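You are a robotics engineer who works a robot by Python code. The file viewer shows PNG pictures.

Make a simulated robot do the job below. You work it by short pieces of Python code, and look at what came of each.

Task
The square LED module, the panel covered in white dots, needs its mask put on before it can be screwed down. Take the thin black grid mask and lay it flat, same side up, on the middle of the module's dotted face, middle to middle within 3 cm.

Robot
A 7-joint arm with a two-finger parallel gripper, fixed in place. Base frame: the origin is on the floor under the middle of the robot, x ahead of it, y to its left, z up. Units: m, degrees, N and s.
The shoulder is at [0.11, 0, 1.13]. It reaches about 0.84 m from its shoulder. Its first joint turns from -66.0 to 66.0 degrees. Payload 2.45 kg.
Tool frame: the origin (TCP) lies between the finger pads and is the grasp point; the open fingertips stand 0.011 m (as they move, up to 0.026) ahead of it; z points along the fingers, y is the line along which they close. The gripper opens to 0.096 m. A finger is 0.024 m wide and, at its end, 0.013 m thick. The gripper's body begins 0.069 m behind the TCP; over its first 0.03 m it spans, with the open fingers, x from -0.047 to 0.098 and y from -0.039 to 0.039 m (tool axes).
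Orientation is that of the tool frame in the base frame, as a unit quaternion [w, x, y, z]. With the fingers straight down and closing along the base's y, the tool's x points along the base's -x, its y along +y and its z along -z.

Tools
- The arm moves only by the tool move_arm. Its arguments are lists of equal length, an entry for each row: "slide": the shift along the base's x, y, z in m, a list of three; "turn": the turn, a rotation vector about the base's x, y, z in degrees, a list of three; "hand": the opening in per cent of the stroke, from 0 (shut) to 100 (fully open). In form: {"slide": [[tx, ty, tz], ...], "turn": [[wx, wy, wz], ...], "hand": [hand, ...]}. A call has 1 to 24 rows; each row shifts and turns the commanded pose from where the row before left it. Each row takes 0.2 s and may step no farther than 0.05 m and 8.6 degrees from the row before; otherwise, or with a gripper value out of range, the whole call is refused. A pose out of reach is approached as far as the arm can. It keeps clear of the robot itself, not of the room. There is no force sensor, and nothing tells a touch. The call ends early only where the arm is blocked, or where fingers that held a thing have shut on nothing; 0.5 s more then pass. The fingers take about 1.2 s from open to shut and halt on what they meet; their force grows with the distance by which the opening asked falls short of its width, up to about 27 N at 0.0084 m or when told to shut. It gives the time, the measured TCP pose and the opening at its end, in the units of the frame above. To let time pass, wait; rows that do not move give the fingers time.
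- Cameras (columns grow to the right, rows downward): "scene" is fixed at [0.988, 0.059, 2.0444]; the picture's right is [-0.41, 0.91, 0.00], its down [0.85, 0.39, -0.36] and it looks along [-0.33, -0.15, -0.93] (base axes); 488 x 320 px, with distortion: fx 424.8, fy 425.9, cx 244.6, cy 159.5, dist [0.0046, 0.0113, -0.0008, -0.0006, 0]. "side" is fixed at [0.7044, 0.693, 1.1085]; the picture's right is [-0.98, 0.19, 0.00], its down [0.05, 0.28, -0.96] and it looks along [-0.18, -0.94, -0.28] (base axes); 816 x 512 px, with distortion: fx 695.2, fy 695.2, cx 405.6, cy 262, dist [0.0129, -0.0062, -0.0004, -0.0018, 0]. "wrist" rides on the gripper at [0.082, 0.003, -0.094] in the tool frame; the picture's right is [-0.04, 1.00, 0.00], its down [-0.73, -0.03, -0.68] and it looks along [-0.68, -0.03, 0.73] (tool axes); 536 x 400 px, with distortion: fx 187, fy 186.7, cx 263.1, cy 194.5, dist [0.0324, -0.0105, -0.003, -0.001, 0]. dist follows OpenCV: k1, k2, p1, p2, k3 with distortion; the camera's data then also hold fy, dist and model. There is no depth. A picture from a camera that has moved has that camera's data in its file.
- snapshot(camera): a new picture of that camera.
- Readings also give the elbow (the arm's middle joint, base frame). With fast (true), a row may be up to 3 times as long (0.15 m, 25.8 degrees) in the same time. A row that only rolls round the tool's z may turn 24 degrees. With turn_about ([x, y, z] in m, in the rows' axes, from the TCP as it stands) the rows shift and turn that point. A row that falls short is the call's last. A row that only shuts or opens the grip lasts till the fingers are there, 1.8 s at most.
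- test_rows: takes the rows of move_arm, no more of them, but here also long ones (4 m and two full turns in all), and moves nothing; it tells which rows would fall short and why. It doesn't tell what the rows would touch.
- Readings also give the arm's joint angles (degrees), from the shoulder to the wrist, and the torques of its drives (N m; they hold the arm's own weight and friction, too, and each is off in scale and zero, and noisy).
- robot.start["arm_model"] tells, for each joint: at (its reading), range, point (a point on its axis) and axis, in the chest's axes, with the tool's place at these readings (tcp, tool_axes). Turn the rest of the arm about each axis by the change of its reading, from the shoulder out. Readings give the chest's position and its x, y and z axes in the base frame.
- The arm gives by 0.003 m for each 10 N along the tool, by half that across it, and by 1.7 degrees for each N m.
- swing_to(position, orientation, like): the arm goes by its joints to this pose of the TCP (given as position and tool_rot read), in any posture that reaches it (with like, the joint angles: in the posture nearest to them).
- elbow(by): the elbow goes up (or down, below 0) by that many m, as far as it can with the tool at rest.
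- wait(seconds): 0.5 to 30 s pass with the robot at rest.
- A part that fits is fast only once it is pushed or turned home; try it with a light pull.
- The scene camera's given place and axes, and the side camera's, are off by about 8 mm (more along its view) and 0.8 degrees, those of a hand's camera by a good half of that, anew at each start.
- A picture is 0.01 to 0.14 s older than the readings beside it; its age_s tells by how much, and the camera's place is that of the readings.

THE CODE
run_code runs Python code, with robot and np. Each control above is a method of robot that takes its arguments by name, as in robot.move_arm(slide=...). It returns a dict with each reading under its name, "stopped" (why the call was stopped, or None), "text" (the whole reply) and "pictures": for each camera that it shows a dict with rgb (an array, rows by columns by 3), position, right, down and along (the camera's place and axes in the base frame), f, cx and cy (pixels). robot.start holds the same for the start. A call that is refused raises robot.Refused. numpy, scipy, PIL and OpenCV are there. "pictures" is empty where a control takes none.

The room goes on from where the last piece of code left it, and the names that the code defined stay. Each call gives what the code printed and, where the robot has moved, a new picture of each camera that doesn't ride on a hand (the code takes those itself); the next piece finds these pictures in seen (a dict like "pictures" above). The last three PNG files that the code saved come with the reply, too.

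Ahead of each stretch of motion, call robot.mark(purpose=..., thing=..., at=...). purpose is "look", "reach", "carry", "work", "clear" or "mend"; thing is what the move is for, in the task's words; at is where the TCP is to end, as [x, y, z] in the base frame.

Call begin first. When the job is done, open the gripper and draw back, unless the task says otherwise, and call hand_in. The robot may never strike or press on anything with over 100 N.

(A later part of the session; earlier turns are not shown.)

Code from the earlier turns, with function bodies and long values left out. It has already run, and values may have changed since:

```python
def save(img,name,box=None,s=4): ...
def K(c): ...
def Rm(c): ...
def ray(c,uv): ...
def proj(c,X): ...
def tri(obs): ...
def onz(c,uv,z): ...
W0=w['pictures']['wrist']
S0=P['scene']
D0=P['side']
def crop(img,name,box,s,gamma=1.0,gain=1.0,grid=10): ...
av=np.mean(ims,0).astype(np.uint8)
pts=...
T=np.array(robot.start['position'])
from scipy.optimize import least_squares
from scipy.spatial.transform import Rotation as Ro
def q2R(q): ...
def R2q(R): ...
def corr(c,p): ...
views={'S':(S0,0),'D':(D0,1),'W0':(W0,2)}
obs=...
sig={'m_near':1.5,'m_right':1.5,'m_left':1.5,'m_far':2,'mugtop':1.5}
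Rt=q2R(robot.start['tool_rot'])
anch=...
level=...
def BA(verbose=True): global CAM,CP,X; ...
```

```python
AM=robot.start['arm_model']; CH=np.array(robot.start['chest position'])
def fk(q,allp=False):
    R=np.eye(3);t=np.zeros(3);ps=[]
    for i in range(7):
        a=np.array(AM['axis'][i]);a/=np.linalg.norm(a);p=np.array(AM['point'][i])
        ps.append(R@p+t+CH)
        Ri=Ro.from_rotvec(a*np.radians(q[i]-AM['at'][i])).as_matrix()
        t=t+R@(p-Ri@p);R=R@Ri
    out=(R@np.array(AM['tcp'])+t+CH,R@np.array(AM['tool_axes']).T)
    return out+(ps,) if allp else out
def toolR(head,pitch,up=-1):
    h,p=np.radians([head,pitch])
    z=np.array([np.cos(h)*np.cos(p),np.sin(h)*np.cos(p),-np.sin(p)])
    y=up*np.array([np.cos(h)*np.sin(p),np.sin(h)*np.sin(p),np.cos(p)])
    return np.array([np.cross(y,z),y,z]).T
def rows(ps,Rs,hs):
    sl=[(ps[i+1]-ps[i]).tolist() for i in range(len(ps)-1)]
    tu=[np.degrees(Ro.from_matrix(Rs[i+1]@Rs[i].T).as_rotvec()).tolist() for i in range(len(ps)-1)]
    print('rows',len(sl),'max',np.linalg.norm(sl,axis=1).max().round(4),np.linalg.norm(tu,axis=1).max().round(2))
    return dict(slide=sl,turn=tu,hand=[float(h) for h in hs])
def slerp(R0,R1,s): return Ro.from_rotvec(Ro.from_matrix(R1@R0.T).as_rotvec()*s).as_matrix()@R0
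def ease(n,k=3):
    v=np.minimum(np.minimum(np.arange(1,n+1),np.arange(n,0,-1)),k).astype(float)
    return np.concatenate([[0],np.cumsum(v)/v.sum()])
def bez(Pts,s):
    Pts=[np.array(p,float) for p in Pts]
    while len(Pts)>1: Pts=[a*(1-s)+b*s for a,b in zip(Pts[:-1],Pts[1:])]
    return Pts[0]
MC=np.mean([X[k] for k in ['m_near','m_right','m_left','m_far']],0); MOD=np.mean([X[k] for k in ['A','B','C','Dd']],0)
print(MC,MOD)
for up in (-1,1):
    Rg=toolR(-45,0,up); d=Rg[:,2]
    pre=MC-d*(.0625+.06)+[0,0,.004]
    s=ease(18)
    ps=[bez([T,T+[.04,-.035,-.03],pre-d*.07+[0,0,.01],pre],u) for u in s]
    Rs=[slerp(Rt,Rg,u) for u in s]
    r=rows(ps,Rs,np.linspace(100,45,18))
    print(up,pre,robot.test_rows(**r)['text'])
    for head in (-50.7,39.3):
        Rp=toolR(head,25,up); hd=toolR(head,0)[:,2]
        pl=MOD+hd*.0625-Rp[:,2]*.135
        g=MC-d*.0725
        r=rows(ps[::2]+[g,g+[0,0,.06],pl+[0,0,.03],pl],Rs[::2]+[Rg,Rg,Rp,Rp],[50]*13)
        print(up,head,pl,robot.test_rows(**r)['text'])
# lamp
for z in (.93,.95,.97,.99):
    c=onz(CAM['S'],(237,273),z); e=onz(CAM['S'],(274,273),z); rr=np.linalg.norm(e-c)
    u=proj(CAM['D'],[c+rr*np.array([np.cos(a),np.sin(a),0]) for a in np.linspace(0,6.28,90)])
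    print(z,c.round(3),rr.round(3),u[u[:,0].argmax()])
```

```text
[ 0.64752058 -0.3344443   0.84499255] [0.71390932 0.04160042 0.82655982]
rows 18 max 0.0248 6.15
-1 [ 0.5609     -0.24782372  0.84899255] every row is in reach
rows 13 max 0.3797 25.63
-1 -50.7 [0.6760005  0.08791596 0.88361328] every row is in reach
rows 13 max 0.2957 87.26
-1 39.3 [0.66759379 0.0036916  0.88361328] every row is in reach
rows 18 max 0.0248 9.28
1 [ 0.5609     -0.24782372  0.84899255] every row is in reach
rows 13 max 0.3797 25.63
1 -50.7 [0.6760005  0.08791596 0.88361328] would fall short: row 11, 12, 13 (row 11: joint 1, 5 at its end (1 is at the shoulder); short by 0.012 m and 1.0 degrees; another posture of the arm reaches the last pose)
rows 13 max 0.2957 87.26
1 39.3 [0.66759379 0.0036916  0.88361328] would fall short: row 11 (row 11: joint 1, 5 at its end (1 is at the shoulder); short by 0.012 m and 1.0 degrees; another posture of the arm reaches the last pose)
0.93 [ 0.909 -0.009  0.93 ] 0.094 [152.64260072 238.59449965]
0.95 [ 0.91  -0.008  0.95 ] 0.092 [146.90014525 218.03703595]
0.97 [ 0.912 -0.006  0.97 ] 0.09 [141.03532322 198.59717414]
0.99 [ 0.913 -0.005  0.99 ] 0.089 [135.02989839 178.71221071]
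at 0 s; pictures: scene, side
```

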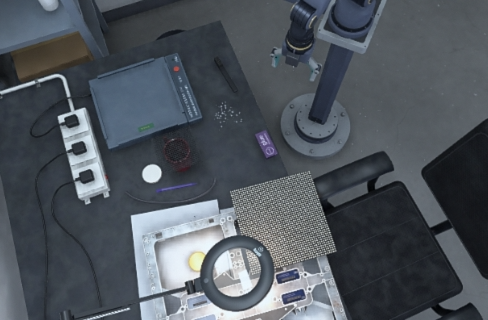

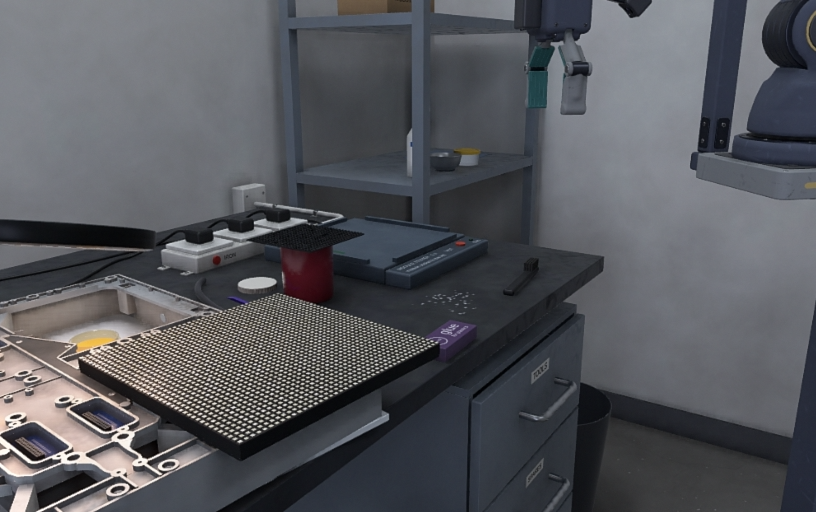

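```python
RG=np.array(AM['range'])
def ik(q,p,R):
    q=np.array(q,float)
    for it in range(60):
        p0,R0=fk(q); e=np.concatenate([p-p0,.2*Ro.from_matrix(R@R0.T).as_rotvec()])
        if np.linalg.norm(e)<1e-4: break
        J=[]
        for i in range(7):
            q2=q.copy();q2[i]+=.01;p1,R1=fk(q2);J.append(np.concatenate([p1-p0,.2*Ro.from_matrix(R1@R0.T).as_rotvec()])/.01)
        J=np.array(J).T; dq=J.T@np.linalg.solve(J@J.T+1e-8*np.eye(6),e)
        q=np.clip(q+dq/max(1,np.abs(dq).max()/3),RG[:,0],RG[:,1])
    return q,np.linalg.norm(e)
Rg=toolR(-45,0,-1); d=Rg[:,2]
pre=MC-d*(.0625+.06)+[0,0,.006]
s=ease(16)
ps=[bez([T,T+[.07,-.06,-.02],pre-d*.05+[0,0,.02],pre],u) for u in s]
Rs=[slerp(Rt,Rg,u) for u in s]
q=robot.start['joint angles']
for p,R in zip(ps,Rs):
    q,e=ik(q,p,R); a=fk(q,True)[2]
    print(p.round(3),q.round(0),round(e,4),'wrist',a[5].round(3),'cam',(p+R@[.098,0,-.094]).round(3))
r1=rows(ps,Rs,np.maximum(np.linspace(96,30,16),42))
print(robot.test_rows(**r1)['text'])
```

```text
[ 0.372 -0.082  1.054] [ 17.   1.  -1. 131.   0.  47. -17.] 0.0 wrist [ 0.372 -0.083  1.271] cam [ 0.274 -0.082  1.148]
[ 0.377 -0.087  1.053] [ 16.   2.  -0. 131.  -2.  46. -16.] 0.0 wrist [ 0.374 -0.079  1.269] cam [ 0.278 -0.085  1.145]
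[ 0.388 -0.095  1.048] [ 15.   3.   0. 131.  -8.  42. -12.] 0.0 wrist [ 0.377 -0.073  1.263] cam [ 0.285 -0.09   1.137]
[ 0.403 -0.109  1.038] [ 13.   5.   0. 132. -18.  36.  -4.] 0.0001 wrist [ 0.382 -0.064  1.249] cam [ 0.297 -0.099  1.122]
[ 0.419 -0.122  1.025] [ 10.   8.  -1. 133. -32.  30.   8.] 0.0 wrist [ 0.386 -0.057  1.229] cam [ 0.308 -0.108  1.102]
[ 0.434 -0.135  1.009] [  4.  13.  -7. 134. -51.  25.  25.] 0.0 wrist [ 0.39  -0.051  1.203] cam [ 0.32  -0.119  1.08 ]
[ 0.45  -0.149  0.991] [ -4.  19. -15. 135. -76.  21.  50.] 0.0 wrist [ 0.393 -0.046  1.173] cam [ 0.331 -0.13   1.055]
[ 0.465 -0.162  0.972] [  -7.   26.  -17.  135. -104.   24.   77.] 0.0 wrist [ 0.395 -0.043  1.14 ] cam [ 0.343 -0.142  1.029]
[ 0.48  -0.174  0.953] [  -4.   33.  -14.  135. -121.   32.   93.] 0.0 wrist [ 0.398 -0.043  1.104] cam [ 0.355 -0.154  1.002]
[ 0.494 -0.187  0.933] [  -2.   41.  -12.  133. -130.   42.  102.] 0.0001 wrist [ 0.4   -0.044  1.066] cam [ 0.366 -0.167  0.975]
[ 0.508 -0.199  0.914] [  -2.   49.  -12.  130. -134.   51.  106.] 0.0 wrist [ 0.402 -0.047  1.027] cam [ 0.377 -0.181  0.948]
[ 0.52  -0.21   0.897] [  -2.   57.  -13.  127. -137.   60.  109.] 0.0 wrist [ 0.403 -0.052  0.988] cam [ 0.388 -0.195  0.923]
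[ 0.532 -0.221  0.881] [  -2.   65.  -14.  122. -138.   67.  111.] 0.0 wrist [ 0.405 -0.06   0.95 ] cam [ 0.398 -0.209  0.9  ]
[ 0.543 -0.231  0.868] [  -3.   72.  -16.  117. -138.   73.  112.] 0.0 wrist [ 0.406 -0.07   0.914] cam [ 0.408 -0.223  0.88 ]
[ 0.553 -0.24   0.857] [  -3.   79.  -18.  111. -138.   79.  112.] 0.0 wrist [ 0.407 -0.081  0.88 ] cam [ 0.417 -0.237  0.863]
[ 0.558 -0.245  0.853] [  -3.   83.  -19.  108. -137.   82.  112.] 0.0001 wrist [ 0.407 -0.09   0.86 ] cam [ 0.423 -0.246  0.855]
[ 0.561 -0.248  0.851] [  -3.   85.  -20.  106. -137.   84.  111.] 0.0 wrist [ 0.408 -0.095  0.851] cam [ 0.425 -0.251  0.851]
rows 16 max 0.0276 7.03
every row is in reach
at 0 s; pictures: scene, side
```

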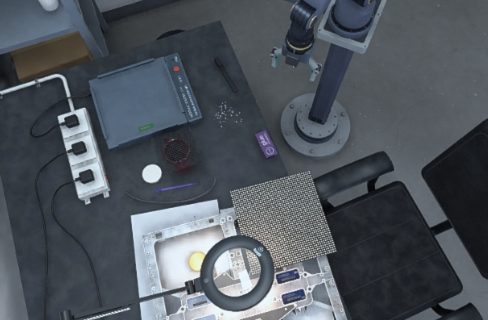

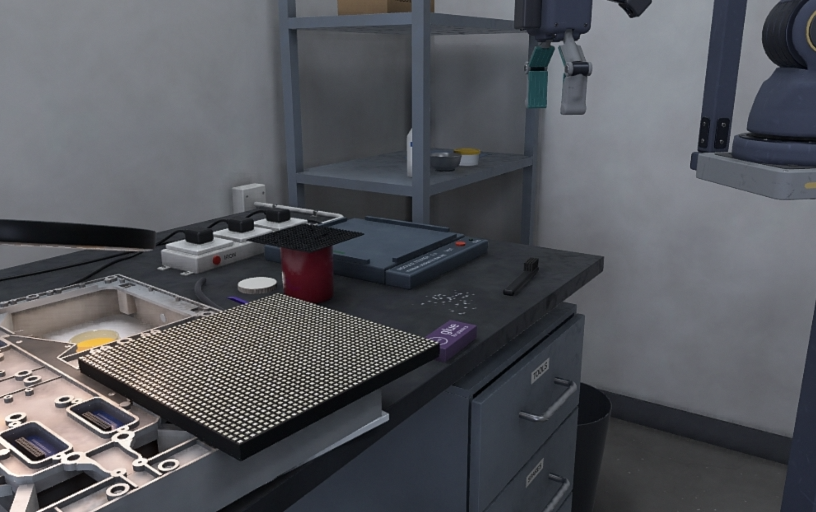

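```python
r1=rows(ps,Rs,np.maximum(np.linspace(96,26,16),36))
robot.mark(purpose='reach',thing='thin black grid mask',at=(MC-d*.0725).round(4).tolist())
o=robot.move_arm(**r1); print(o['text'])
cp,cR=ps[-1],Rs[-1]
W1=robot.snapshot(camera='wrist')['pictures']['wrist']
D1=robot.snapshot(camera='side')['pictures']['side']
S1=robot.snapshot(camera='scene')['pictures']['scene']
o1=o
crop(W1['rgb'],'a.png',(0,0,536,400),2.4,gain=1.2,grid=20)
crop(D1['rgb'],'b.png',(230,170,450,320),6,gain=1.4)
crop(W1['rgb'],'c.png',(200,60,340,220),7,gain=1.3)
```

```text
rows 16 max 0.0276 7.03
clock: 3.6
position: [0.5604, -0.2474, 0.8516]
tool_rot: [-0.271, 0.271, -0.652, 0.654]
width: 0.0347
joint angles: [-3.1, 85.5, -20.2, 105.7, -136.8, 83.6, 111.8]
joint torques: [0.48, -9.93, -3.81, 0.49, 0.39, 1.34, 0.12]
elbow: [0.4327, 0.0078, 1.1276]
joints allow a turn about the tool's z of: [90.0, -320.0]
chest position: [0.1108, -0.001, 1.1301]
chest axes: [[1.0, 0.0, 0.0], [0.0, 1.0, 0.0], [0.0, 0.0, 1.0]]
at 4 s; pictures: scene, side, a.png, b.png, c.png
```

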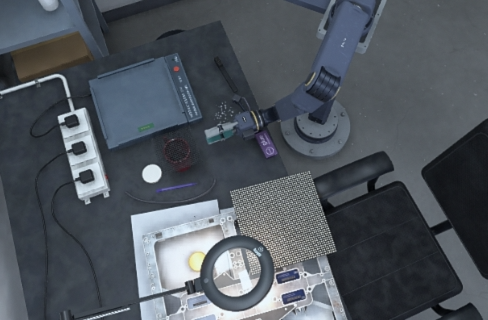

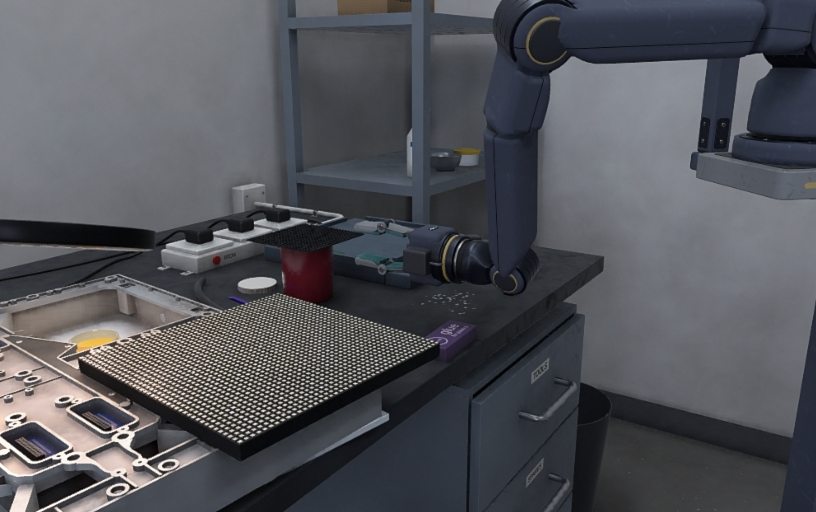

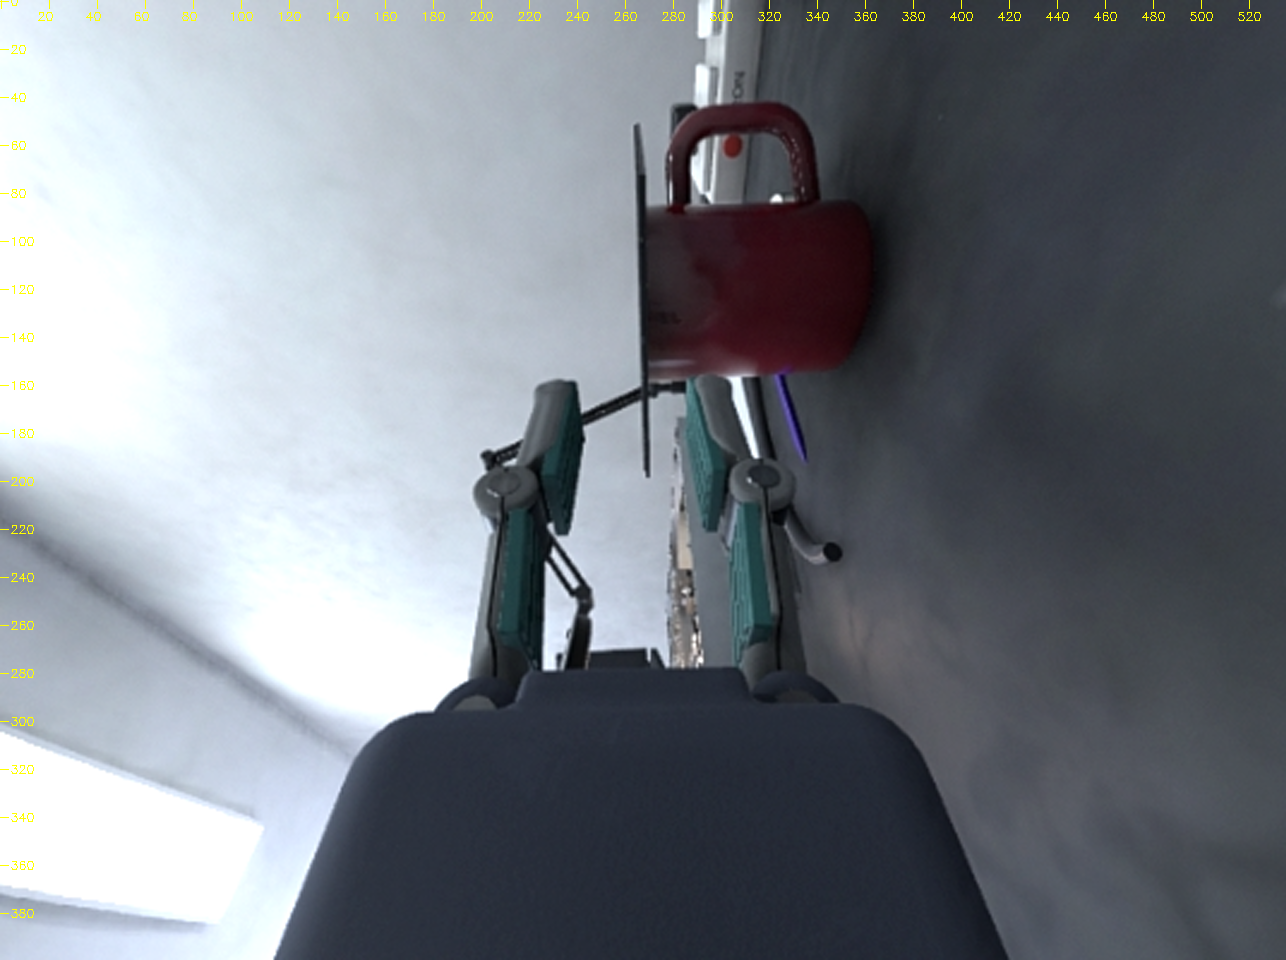

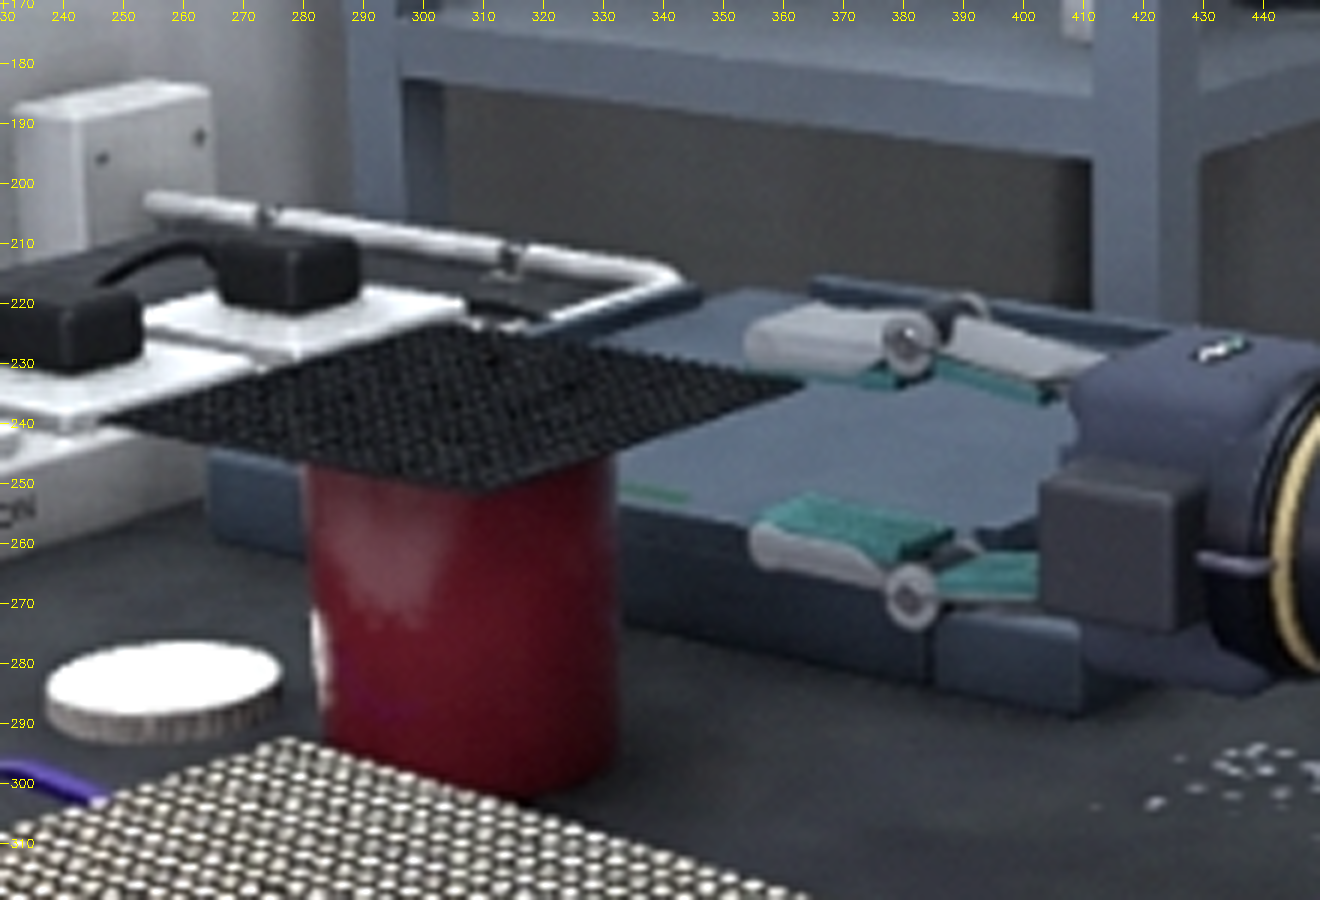

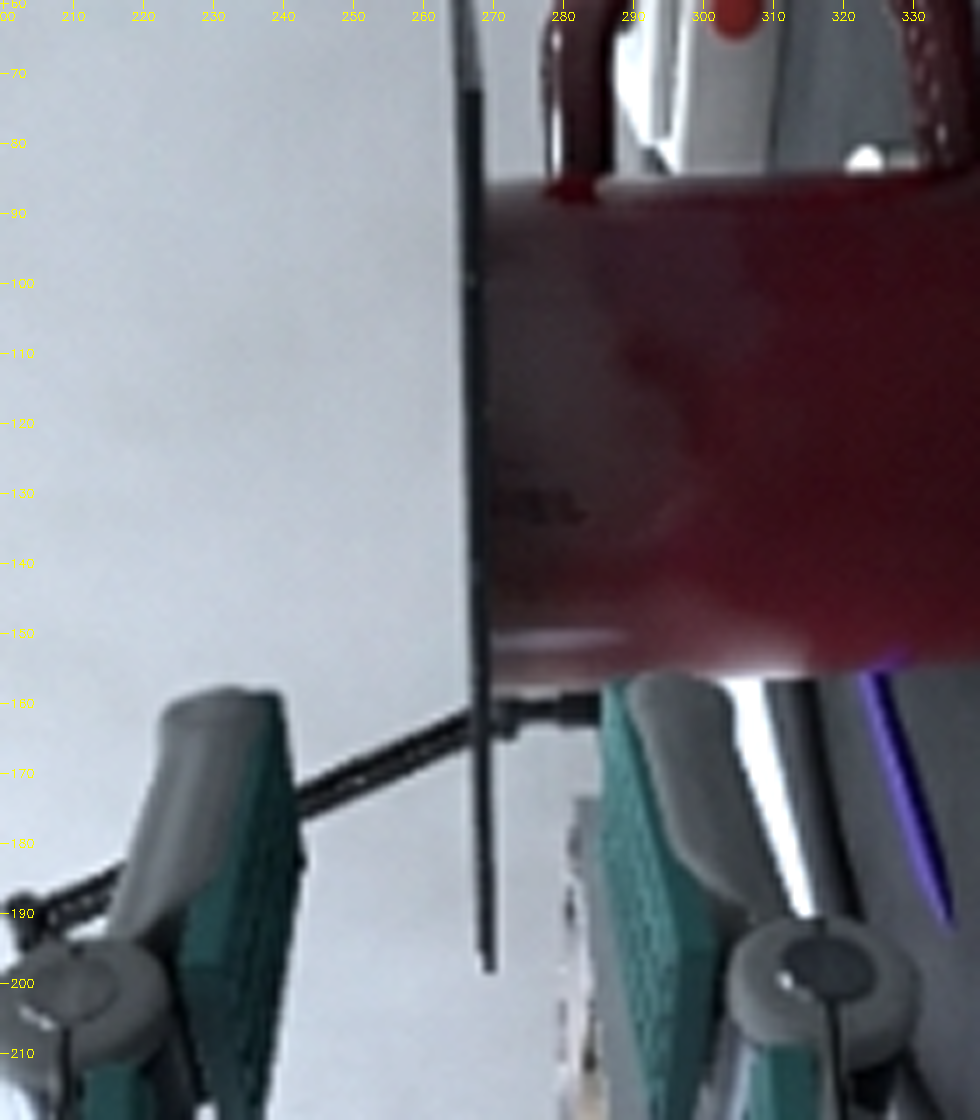

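```python
views['W1']=(W1,2)
obs['m_far']['W1']=(264.8,51);obs['m_right']['W1']=(266.7,72.3);obs['m_near']['W1']=(269.3,198.3)
for n in ['m_far','m_right','m_near']: sig[(n,'W1')]=.6
for n in ['m_left','m_right','m_near']: sig[(n,'D')]=.8
obs['pen']={'S':(196.8,182.8),'W0':(211.8,207.7),'W1':(335.3,192)}
obs['iron']={'D':(216.3,259.6),'W1':(304.8,60)}
obs['hose']={'W0':(224.8,198.7),'W1':(346.5,229.3),'S':(214.8,177)}
sig['pen']=.8;sig['hose']=.8
obs['f_lo_m']={'D':(355.5,256),'W1':(285.5,179.5)}
obs['f_lo_p']={'D':(366,252),'W1':(285.7,157)}
sig['f_lo_m']=sig['f_lo_p']=1
T1=np.array(o1['position']);R1=q2R(o1['tool_rot']);hw=o1['width']/2
anch+= [('D',T1+R1@[-.0115,hw,.025],(355.5,256),1),('D',T1+R1@[.0115,hw,.025],(366,252),1),
('W1',T1+R1@[.0115,hw,.025],(285.7,157),1.5),('W1',T1+R1@[.0115,-hw,.025],(239.7,158.5),1.5),('W1',T1+R1@[-.0115,-hw,.025],(243,181.5),1.5)]
BA()
for n in ['m_near','m_right','m_left','m_far','mugtop','f_lo_m','f_lo_p']: print(n,(R1.T@(X[n]-T1)).round(4))
# mug from tangents
def mres(x):
    r=[]
    for v,uv in [('W1',(272,86)),('W1',(273,157.3)),('D',(280.3,249)),('D',(332.6,249))]:
        o_,d_=ray(CAM[v],uv); d2=d_[:2]/np.linalg.norm(d_[:2]); e=x[:2]-o_[:2]
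        r.append(abs(d2[0]*e[1]-d2[1]*e[0])-x[2])
    return r
m=least_squares(mres,[.648,-.332,.04]); print(m.x,m.fun, R1.T@(np.array([m.x[0],m.x[1],.845])-T1))
crop(S1['rgb'],'a.png',(140,95,280,190),9,gain=1.8)
print(proj(CAM['S'],[T1+R1@[a,-hw-.01,.025] for a in(-.012,.012)]))
```

```text
res A W0 [0.1 1.1]
 res brush S [ 0.2 -0.8]
 res paper1 W0 [ 0.2 -1.3]
 res paper2 W0 [ 0.1 -1.1]
 res m_near S [ 1.2 -1. ]
 res m_right S [1.2 2. ]
 res m_far S [0.8 2.9]
 anch D [0.2 0. ]
 anch D [0.2 0.3]
 anch S [0.2 0.3]
 anch S [-0.7 -0.1]
 anch W0 [ 1.3 -0. ]
 anch W0 [ 0.9 -0.2]
 anch W0 [0.6 0.4]
 anch W0 [0.3 0.3]
 anch D [-0.3 -1. ]
 anch D [-1.  -0.6]
 anch W1 [-0.5 -1.1]
 anch W1 [-1.6 -1.2]
 anch W1 [-1.3  0.2]
[[-4.2  3.2  0.4]
 [ 4.7  5.2  2.6]
 [-1.9 -0.6 -3.6]] [[ 0.89  0.18 -0.42]
 [-0.04 -0.03 -0.44]
 [-0.22 -0.22  0.1 ]]
A [ 0.6978 -0.1327  0.8273] [1.2 1.5 1.1]
B [0.5415 0.0599 0.8274] [1.2 1.7 1.3]
C [0.7326 0.2166 0.8272] [1.7 1.9 1.6]
Dd [0.8898 0.0252 0.8274] [1.8 2.  1.5]
lid [ 0.7292 -0.3947  0.7595] [1.6 2.5 1.5]
red [ 0.3664 -0.4902  0.7795] [1.3 2.3 1.7]
g1 [ 0.4754 -0.1476  0.768 ] [0.9 1.2 1.1]
g2 [ 0.4464 -0.1218  0.768 ] [0.9 1.2 1.1]
g3 [ 0.505  -0.0561  0.7681] [1.  1.2 1.1]
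g4 [ 0.535  -0.0821  0.7678] [1.4 1.3 1.4]
scr [ 0.4871 -0.2644  0.7513] [1.  1.4 1.1]
scr2 [ 0.4511 -0.2254  0.751 ] [1.  1.3 1.2]
scr3 [ 0.4376 -0.2506  0.7515] [1.  1.4 1.2]
tcorner [ 0.4931 -0.3314  0.7752] [1.1 1.6 1.2]
brush [ 0.3492 -0.2745  0.7569] [1.  1.5 1.4]
paper1 [ 0.8756 -0.3916  0.7526] [2.3 2.2 1.6]
paper2 [ 0.7204 -0.1703  0.7527] [2.  1.6 1.6]
m_near [ 0.65   -0.2439  0.8463] [1.4 0.8 0.7]
m_right [ 0.5634 -0.3311  0.8466] [1.4 1.2 0.6]
m_left [ 0.7379 -0.333   0.8468] [1.7 4.1 1.1]
m_far [ 0.6488 -0.4158  0.847 ] [2.8 2.4 0.8]
mugtop [ 0.6504 -0.3318  0.845 ] [2.3 5.3 2.9]
pen [ 0.6979 -0.2511  0.7532] [2.5 1.1 1.6]
iron [ 0.7985 -0.5164  0.7681] [2.1 2.2 1.3]
hose [ 0.6584 -0.2051  0.7561] [2.3 1.  1.5]
f_lo_m [ 0.5859 -0.2577  0.833 ] [1.7 0.9 0.8]
f_lo_p [ 0.5687 -0.2721  0.834 ] [1.7 0.9 0.8]
m_near [-0.0658  0.0053  0.061 ]
m_right [0.0571 0.0053 0.0612]
m_left [-0.0647  0.0052  0.1861]
m_far [0.0568 0.0051 0.1815]
mugtop [-0.0038  0.0069  0.1233]
f_lo_m [-0.0107  0.0187  0.0252]
f_lo_p [0.0116 0.0176 0.0232]
[ 0.65088958 -0.33094191  0.03852456] [-0.0004445  -0.00042838  0.0003675   0.00050538] [-0.0047533   0.00691637  0.12304773]
[[206.72971039 136.77370523]
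 [204.09966617 129.86381335]]
at 4 s; pictures: a.png
```

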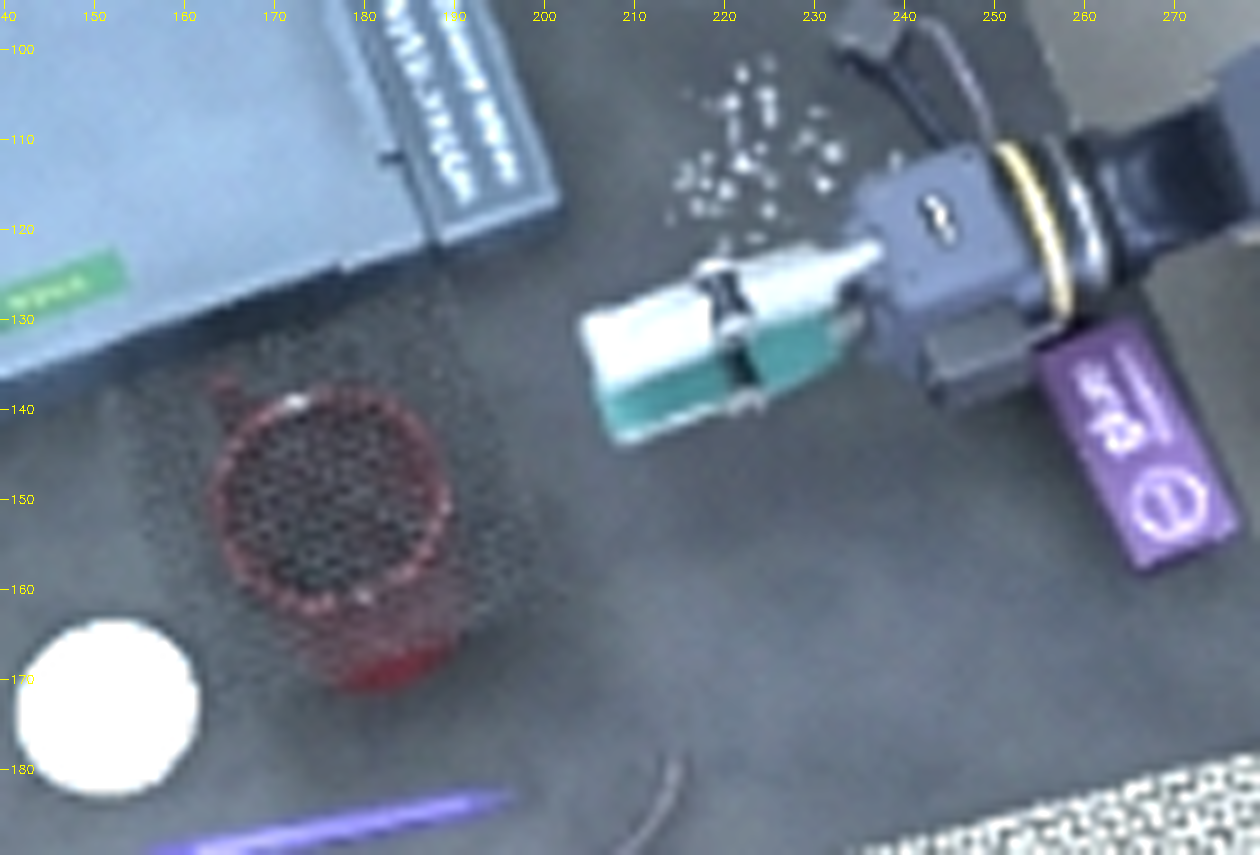

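```python
dv=R1@np.array([-.0043,.0046,.0525])
lat=dv-d*(dv@d)
g=cp+dv
s=ease(6,2)
ps=[cp+d*(dv@d)*u+lat*(1-(1-u)**2.5) for u in s]+[g]
r=rows(ps,[cR]*len(ps),[36,36,32,28,24,20,0])
robot.mark(purpose='reach',thing='thin black grid mask',at=g.round(4).tolist())
o=robot.move_arm(**r); print(o['text']); cp=g; o2=o
def snaps():
    return [robot.snapshot(camera=c)['pictures'][c] for c in ('wrist','side','scene')]
W2,D2,S2=snaps()
crop(W2['rgb'],'a.png',(160,20,400,290),4,gain=1.3)
crop(D2['rgb'],'b.png',(230,170,450,320),6,gain=1.4)
```

```text
rows 7 max 0.0107 0.0
clock: 5.6
position: [0.6011, -0.2823, 0.8459]
tool_rot: [-0.27, 0.269, -0.653, 0.654]
width: 0.0034
joint angles: [0.7, 87.0, -22.6, 95.2, -139.4, 76.4, 108.3]
joint torques: [0.2, -10.4, -3.83, -0.25, 0.34, 1.29, 0.03]
elbow: [0.4338, -0.0139, 1.1215]
joints allow a turn about the tool's z of: [90.0, -310.0]
chest position: [0.1108, -0.001, 1.1301]
chest axes: [[1.0, 0.0, 0.0], [0.0, 1.0, 0.0], [0.0, 0.0, 1.0]]
at 6 s; pictures: scene, side, a.png, b.png
```

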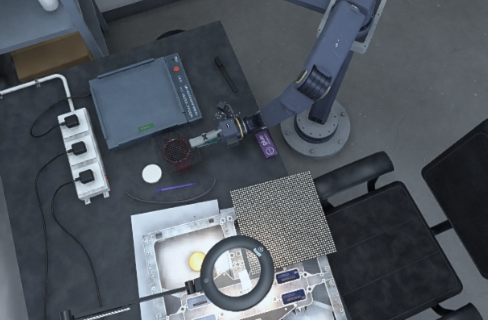

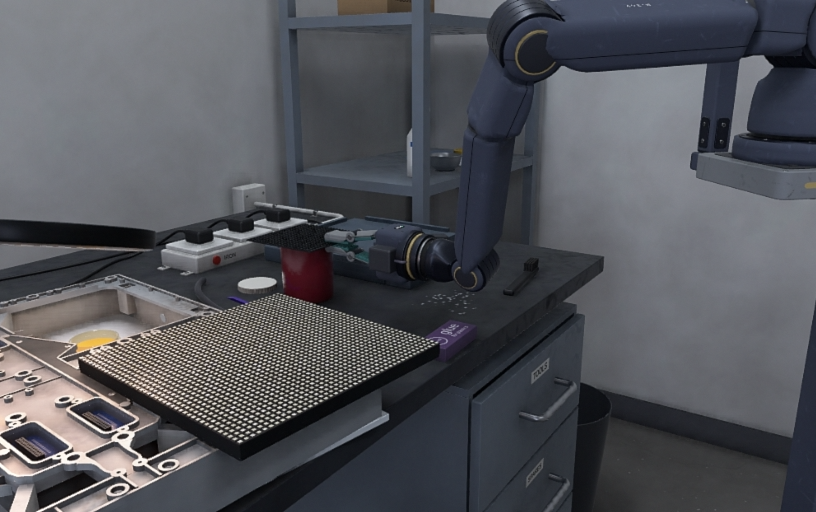

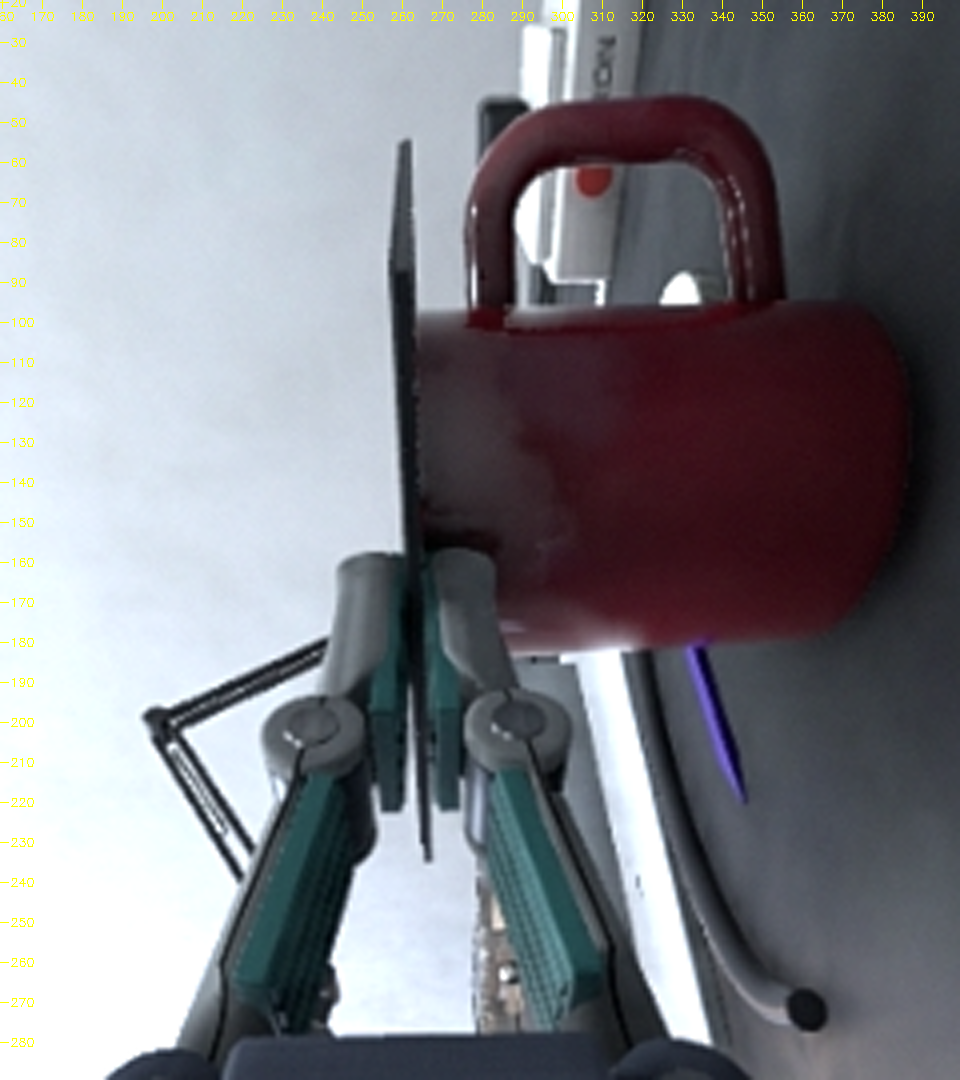

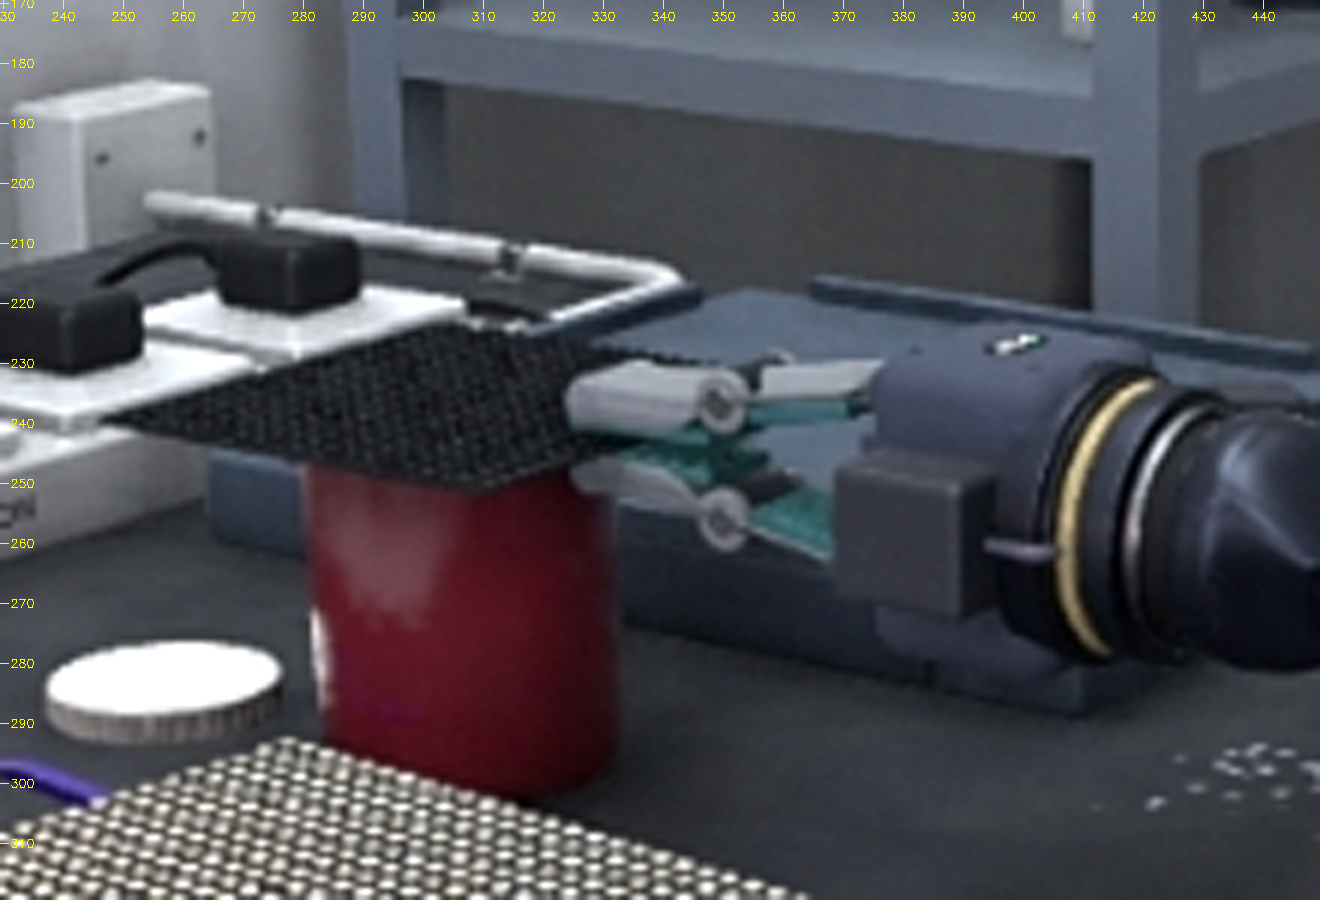

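```python
MOD=np.mean([X[k] for k in ['A','B','C','Dd']],0); print(MOD)
for a,b in [('A','B'),('B','C'),('C','Dd'),('Dd','A')]:
    e=X[b]-X[a]; print(a,b,np.linalg.norm(e).round(4),np.degrees(np.arctan2(e[1],e[0])).round(1))
HEAD=-50.7; hd=toolR(HEAD,0)[:,2]; Rp=toolR(HEAD,22)
pl=MOD+hd*.062-Rp[:,2]*.132+[0,0,.002]
robot.mark(purpose='carry',thing='thin black grid mask',at=pl.round(4).tolist())
s=ease(5,2)
up1=cp+np.array([-.002,.012,.04])
ps=[bez([cp,cp+[0,0,.025],up1],u) for u in s]
o=robot.move_arm(**rows(ps,[cR]*len(ps),[0]*5)); print(o['text']); cp=up1;o3=o
W3,D3,S3=snaps()
crop(W3['rgb'],'a.png',(160,20,400,290),4,gain=1.3)
crop(D3['rgb'],'b.png',(230,170,450,320),6,gain=1.4)
```

```text
[0.7154399  0.04225528 0.82733057]
A B 0.248 129.1
B C 0.2472 39.3
C Dd 0.2477 -50.6
Dd A 0.2485 -140.6
rows 5 max 0.0114 0.0
clock: 7.0
position: [0.5988, -0.2688, 0.8864]
tool_rot: [-0.271, 0.269, -0.653, 0.654]
width: 0.0034
joint angles: [-1.8, 79.9, -23.1, 102.8, -139.9, 76.4, 108.4]
joint torques: [0.33, -10.08, -3.71, -0.45, 0.43, 1.44, 0.01]
elbow: [0.4327, 0.0017, 1.1616]
joints allow a turn about the tool's z of: [90.0, -320.0]
chest position: [0.1108, -0.001, 1.1301]
chest axes: [[1.0, 0.0, 0.0], [0.0, 1.0, 0.0], [0.0, 0.0, 1.0]]
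at 7 s; pictures: scene, side, a.png, b.png
```

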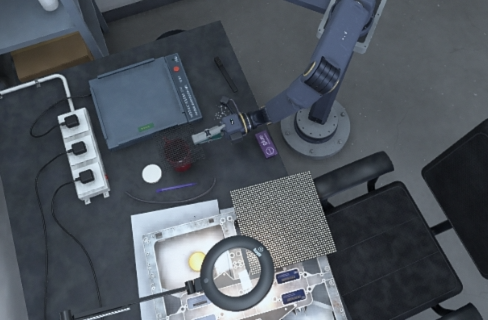

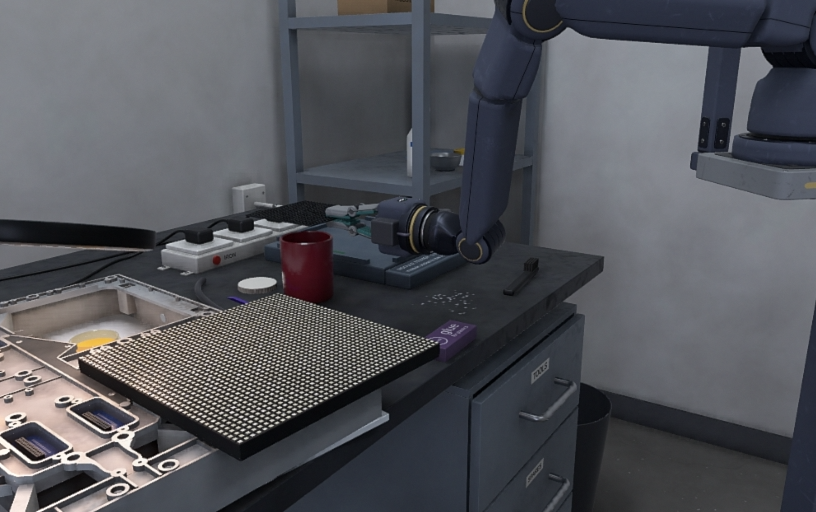

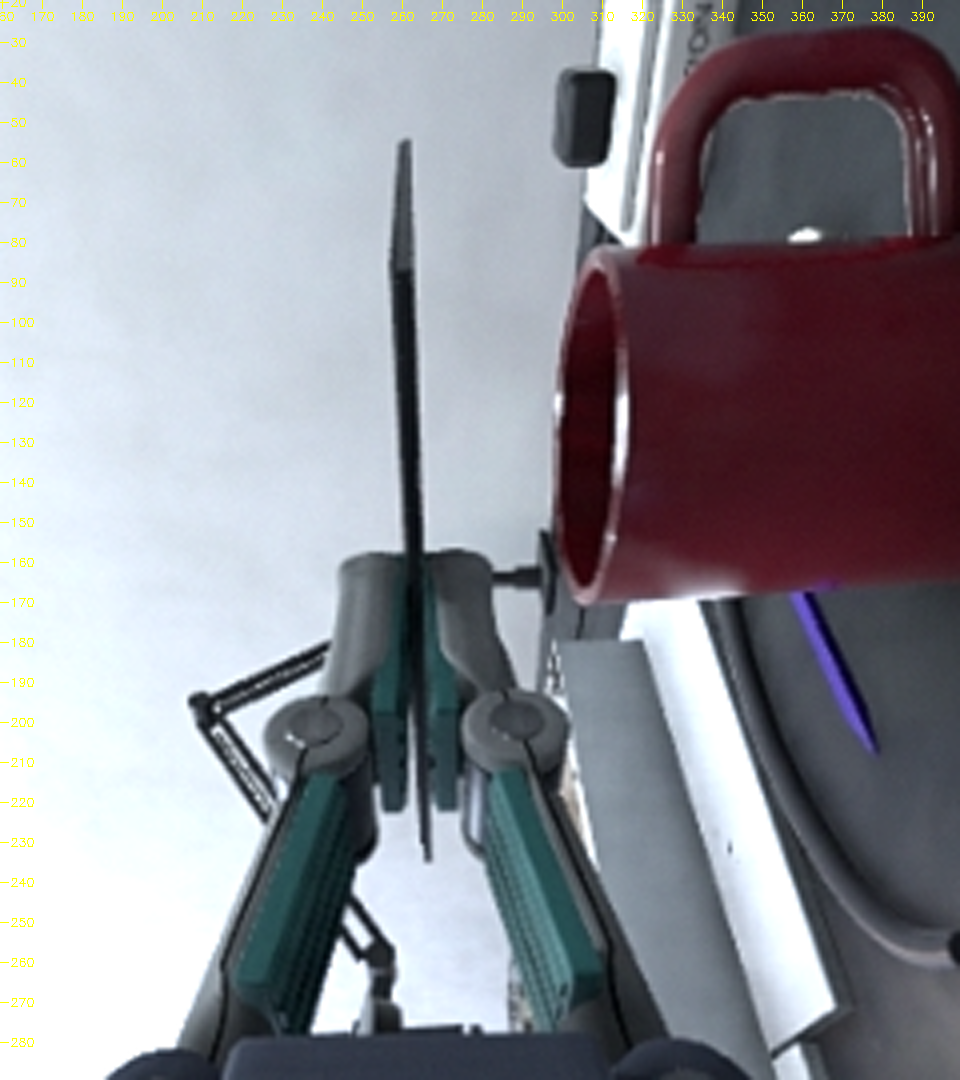

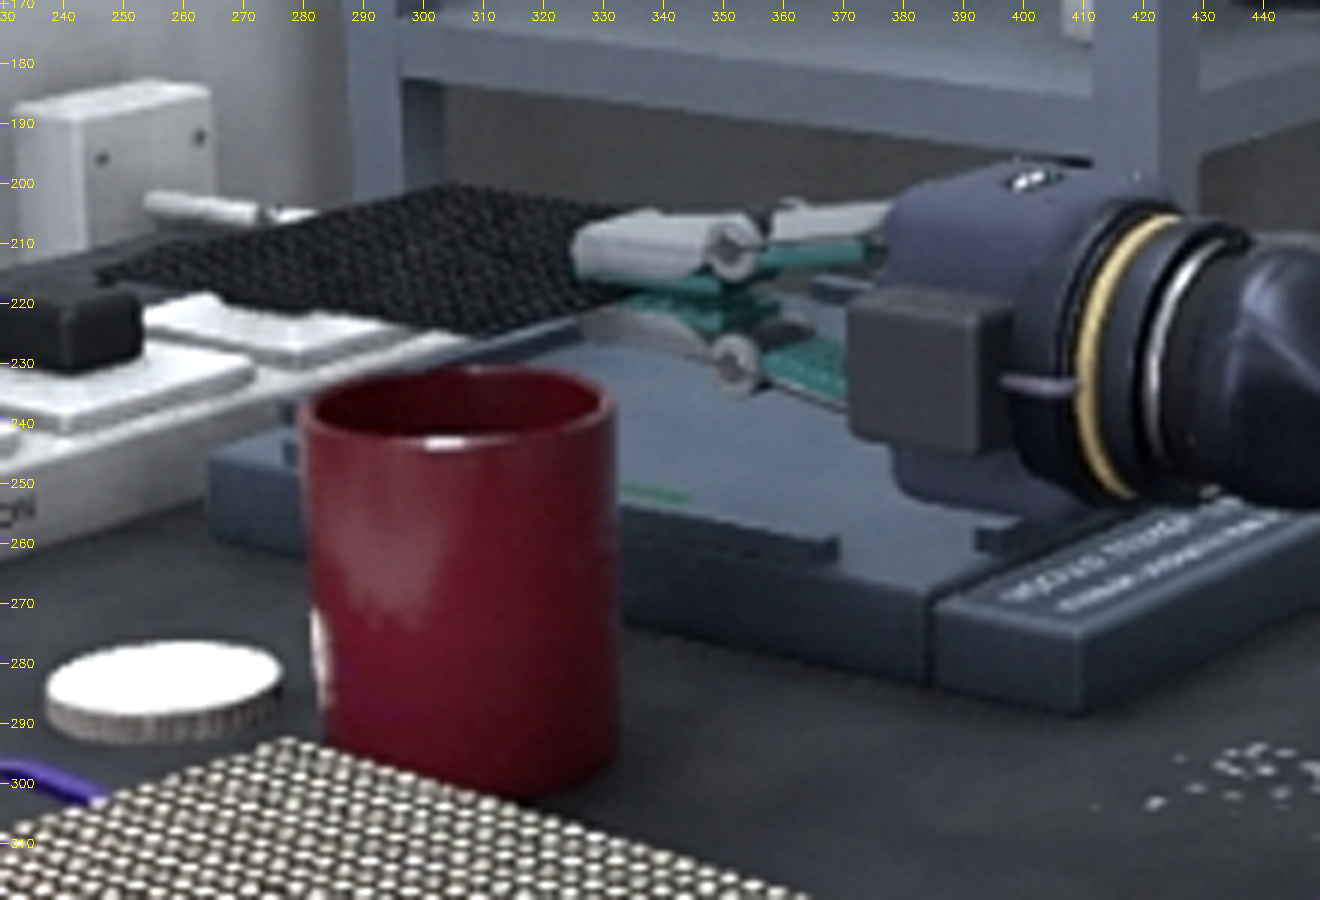

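```python
hov=pl+[0,0,.014]
s=ease(16,3)
ps=[bez([cp,cp+[0,.1,.055],hov+[-.02,-.05,.06],hov],u) for u in s]
Rs=[slerp(cR,Rp,u) for u in s]
q=o3['joint angles']
for p,R in zip(ps,Rs):
    q,e=ik(q,p,R); a=fk(q,True)[2]
    print(p.round(3),q.round(0),round(e,4),'wrist',a[5].round(3),'corner',(p+R@[-.062,0,.132]).round(3))
R45=toolR(HEAD,45); c=pl+Rp@[0,.0275,.011]; p45=c-R45@[0,.0275,.011]
ex=[(pl,Rp),(p45,R45),(p45-hd*.03,R45),(p45-hd*.07+[0,0,.08],R45)]
for p,R in ex:
    q,e=ik(q,p,R); print(p.round(3),q.round(0),round(e,4))
print(robot.test_rows(**rows(ps+[e[0] for e in ex],Rs+[e[1] for e in ex],[0]*20))['text'])
```

```text
[ 0.599 -0.27   0.887] [  -2.   80.  -23.  103. -140.   76.  108.] 0.0 wrist [ 0.446 -0.117  0.887] corner [ 0.736 -0.319  0.887]
[ 0.599 -0.263  0.89 ] [  -3.   79.  -23.  104. -139.   76.  108.] 0.0 wrist [ 0.446 -0.109  0.892] corner [ 0.736 -0.312  0.889]
[ 0.6   -0.247  0.898] [  -5.   76.  -22.  106. -138.   75.  107.] 0.0 wrist [ 0.448 -0.093  0.904] corner [ 0.737 -0.297  0.894]
[ 0.602 -0.221  0.907] [  -7.   73.  -20.  109. -135.   74.  104.] 0.0 wrist [ 0.452 -0.066  0.919] corner [ 0.739 -0.272  0.9  ]
[ 0.606 -0.193  0.916] [ -10.   70.  -18.  110. -132.   72.  101.] 0.0 wrist [ 0.457 -0.037  0.933] corner [ 0.742 -0.245  0.905]
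[ 0.611 -0.164  0.922] [ -13.   67.  -16.  111. -128.   70.   97.] 0.0 wrist [ 0.463 -0.007  0.946] corner [ 0.746 -0.216  0.908]
[ 0.617 -0.133  0.927] [ -16.   65.  -14.  110. -123.   69.   92.] 0.0 wrist [0.471 0.024 0.957] corner [ 0.752 -0.187  0.91 ]
[ 0.624 -0.102  0.931] [ -18.   63.  -11.  109. -118.   67.   87.] 0.0 wrist [0.479 0.055 0.966] corner [ 0.757 -0.156  0.91 ]
[ 0.631 -0.072  0.933] [ -21.   62.   -9.  106. -113.   67.   82.] 0.0 wrist [0.488 0.086 0.974] corner [ 0.764 -0.126  0.908]
[ 0.638 -0.042  0.933] [ -22.   62.   -7.  103. -108.   66.   77.] 0.0 wrist [0.497 0.116 0.98 ] corner [ 0.77  -0.097  0.904]
[ 0.646 -0.013  0.931] [ -24.   62.   -5.   99. -103.   66.   72.] 0.0 wrist [0.507 0.144 0.984] corner [ 0.777 -0.068  0.899]
[0.653 0.013 0.927] [-25.  63.  -3.  94. -99.  67.  68.] 0.0 wrist [0.516 0.171 0.986] corner [ 0.783 -0.042  0.892]
[0.66  0.038 0.922] [-26.  65.  -1.  89. -95.  67.  63.] 0.0 wrist [0.526 0.195 0.986] corner [ 0.789 -0.018  0.883]
[0.667 0.059 0.914] [-27.  67.   1.  84. -92.  68.  59.] 0.0 wrist [0.534 0.215 0.984] corner [0.795 0.003 0.872]
[0.672 0.076 0.905] [-27.  69.   2.  79. -90.  68.  56.] 0.0 wrist [0.543 0.232 0.98 ] corner [0.799 0.02  0.859]
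[0.676 0.085 0.897] [-27.  71.   3.  76. -89.  68.  54.] 0.0 wrist [0.548 0.241 0.976] corner [0.802 0.03  0.849]
[0.677 0.089 0.893] [-27.  72.   3.  75. -88.  68.  53.] 0.0001 wrist [0.55  0.244 0.974] corner [0.803 0.034 0.843]
[0.677 0.089 0.879] [-27.  74.   3.  73. -88.  68.  54.] 0.0
[0.685 0.08  0.876] [-15.  66.  14.  75. -78.  55.  37.] 0.0
[0.666 0.103 0.876] [-17.  65.  14.  77. -78.  57.  40.] 0.0
[0.64  0.134 0.956] [-19.  54.  18.  83. -72.  63.  37.] 0.0
rows 20 max 0.0894 23.0
every row is in reach
at 7 s; pictures: scene, side
```

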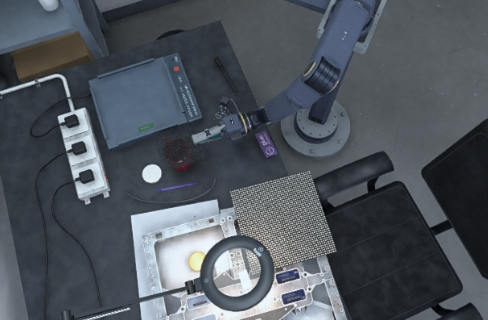

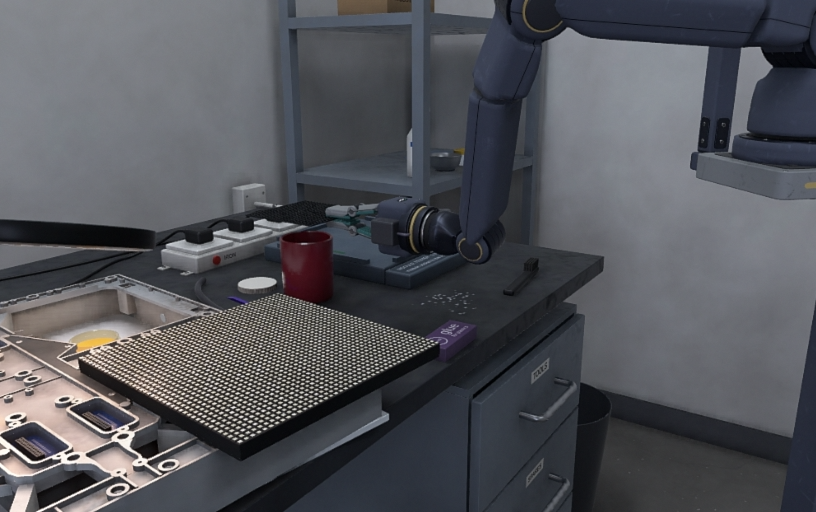

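```python
s=ease(14,3)
ps=[bez([cp,cp+[0,.1,.035],hov+[-.035,-.05,.045],hov],u) for u in s]
Rs=[slerp(cR,Rp,u) for u in s]
robot.mark(purpose='carry',thing='thin black grid mask',at=pl.round(4).tolist())
o=robot.move_arm(**rows(ps,Rs,[0]*14)); print(o['text']); cp,cR=hov,Rp;o4=o
W4,D4,S4=snaps()
crop(W4['rgb'],'a.png',(160,0,536,330),3.4,gain=1.1,grid=20)
crop(D4['rgb'],'b.png',(60,200,460,470),3.4,gain=1.2,grid=20)
crop(S4['rgb'],'c.png',(210,150,370,290),7,gain=1.1)
```

```text
rows 14 max 0.0367 1.89
clock: 10.2
position: [0.6768, 0.0882, 0.8939]
tool_rot: [0.188, -0.278, 0.782, -0.526]
width: 0.0034
joint angles: [-26.7, 71.3, 3.8, 75.2, -88.6, 68.4, 53.7]
joint torques: [0.5, -13.06, -1.64, -2.45, -0.85, 0.96, 0.09]
elbow: [0.39, 0.1457, 1.2094]
joints allow a turn about the tool's z of: [120.0, -220.0]
chest position: [0.1108, -0.001, 1.1301]
chest axes: [[1.0, 0.0, 0.0], [0.0, 1.0, 0.0], [0.0, 0.0, 1.0]]
at 10 s; pictures: scene, side, a.png, b.png, c.png
```

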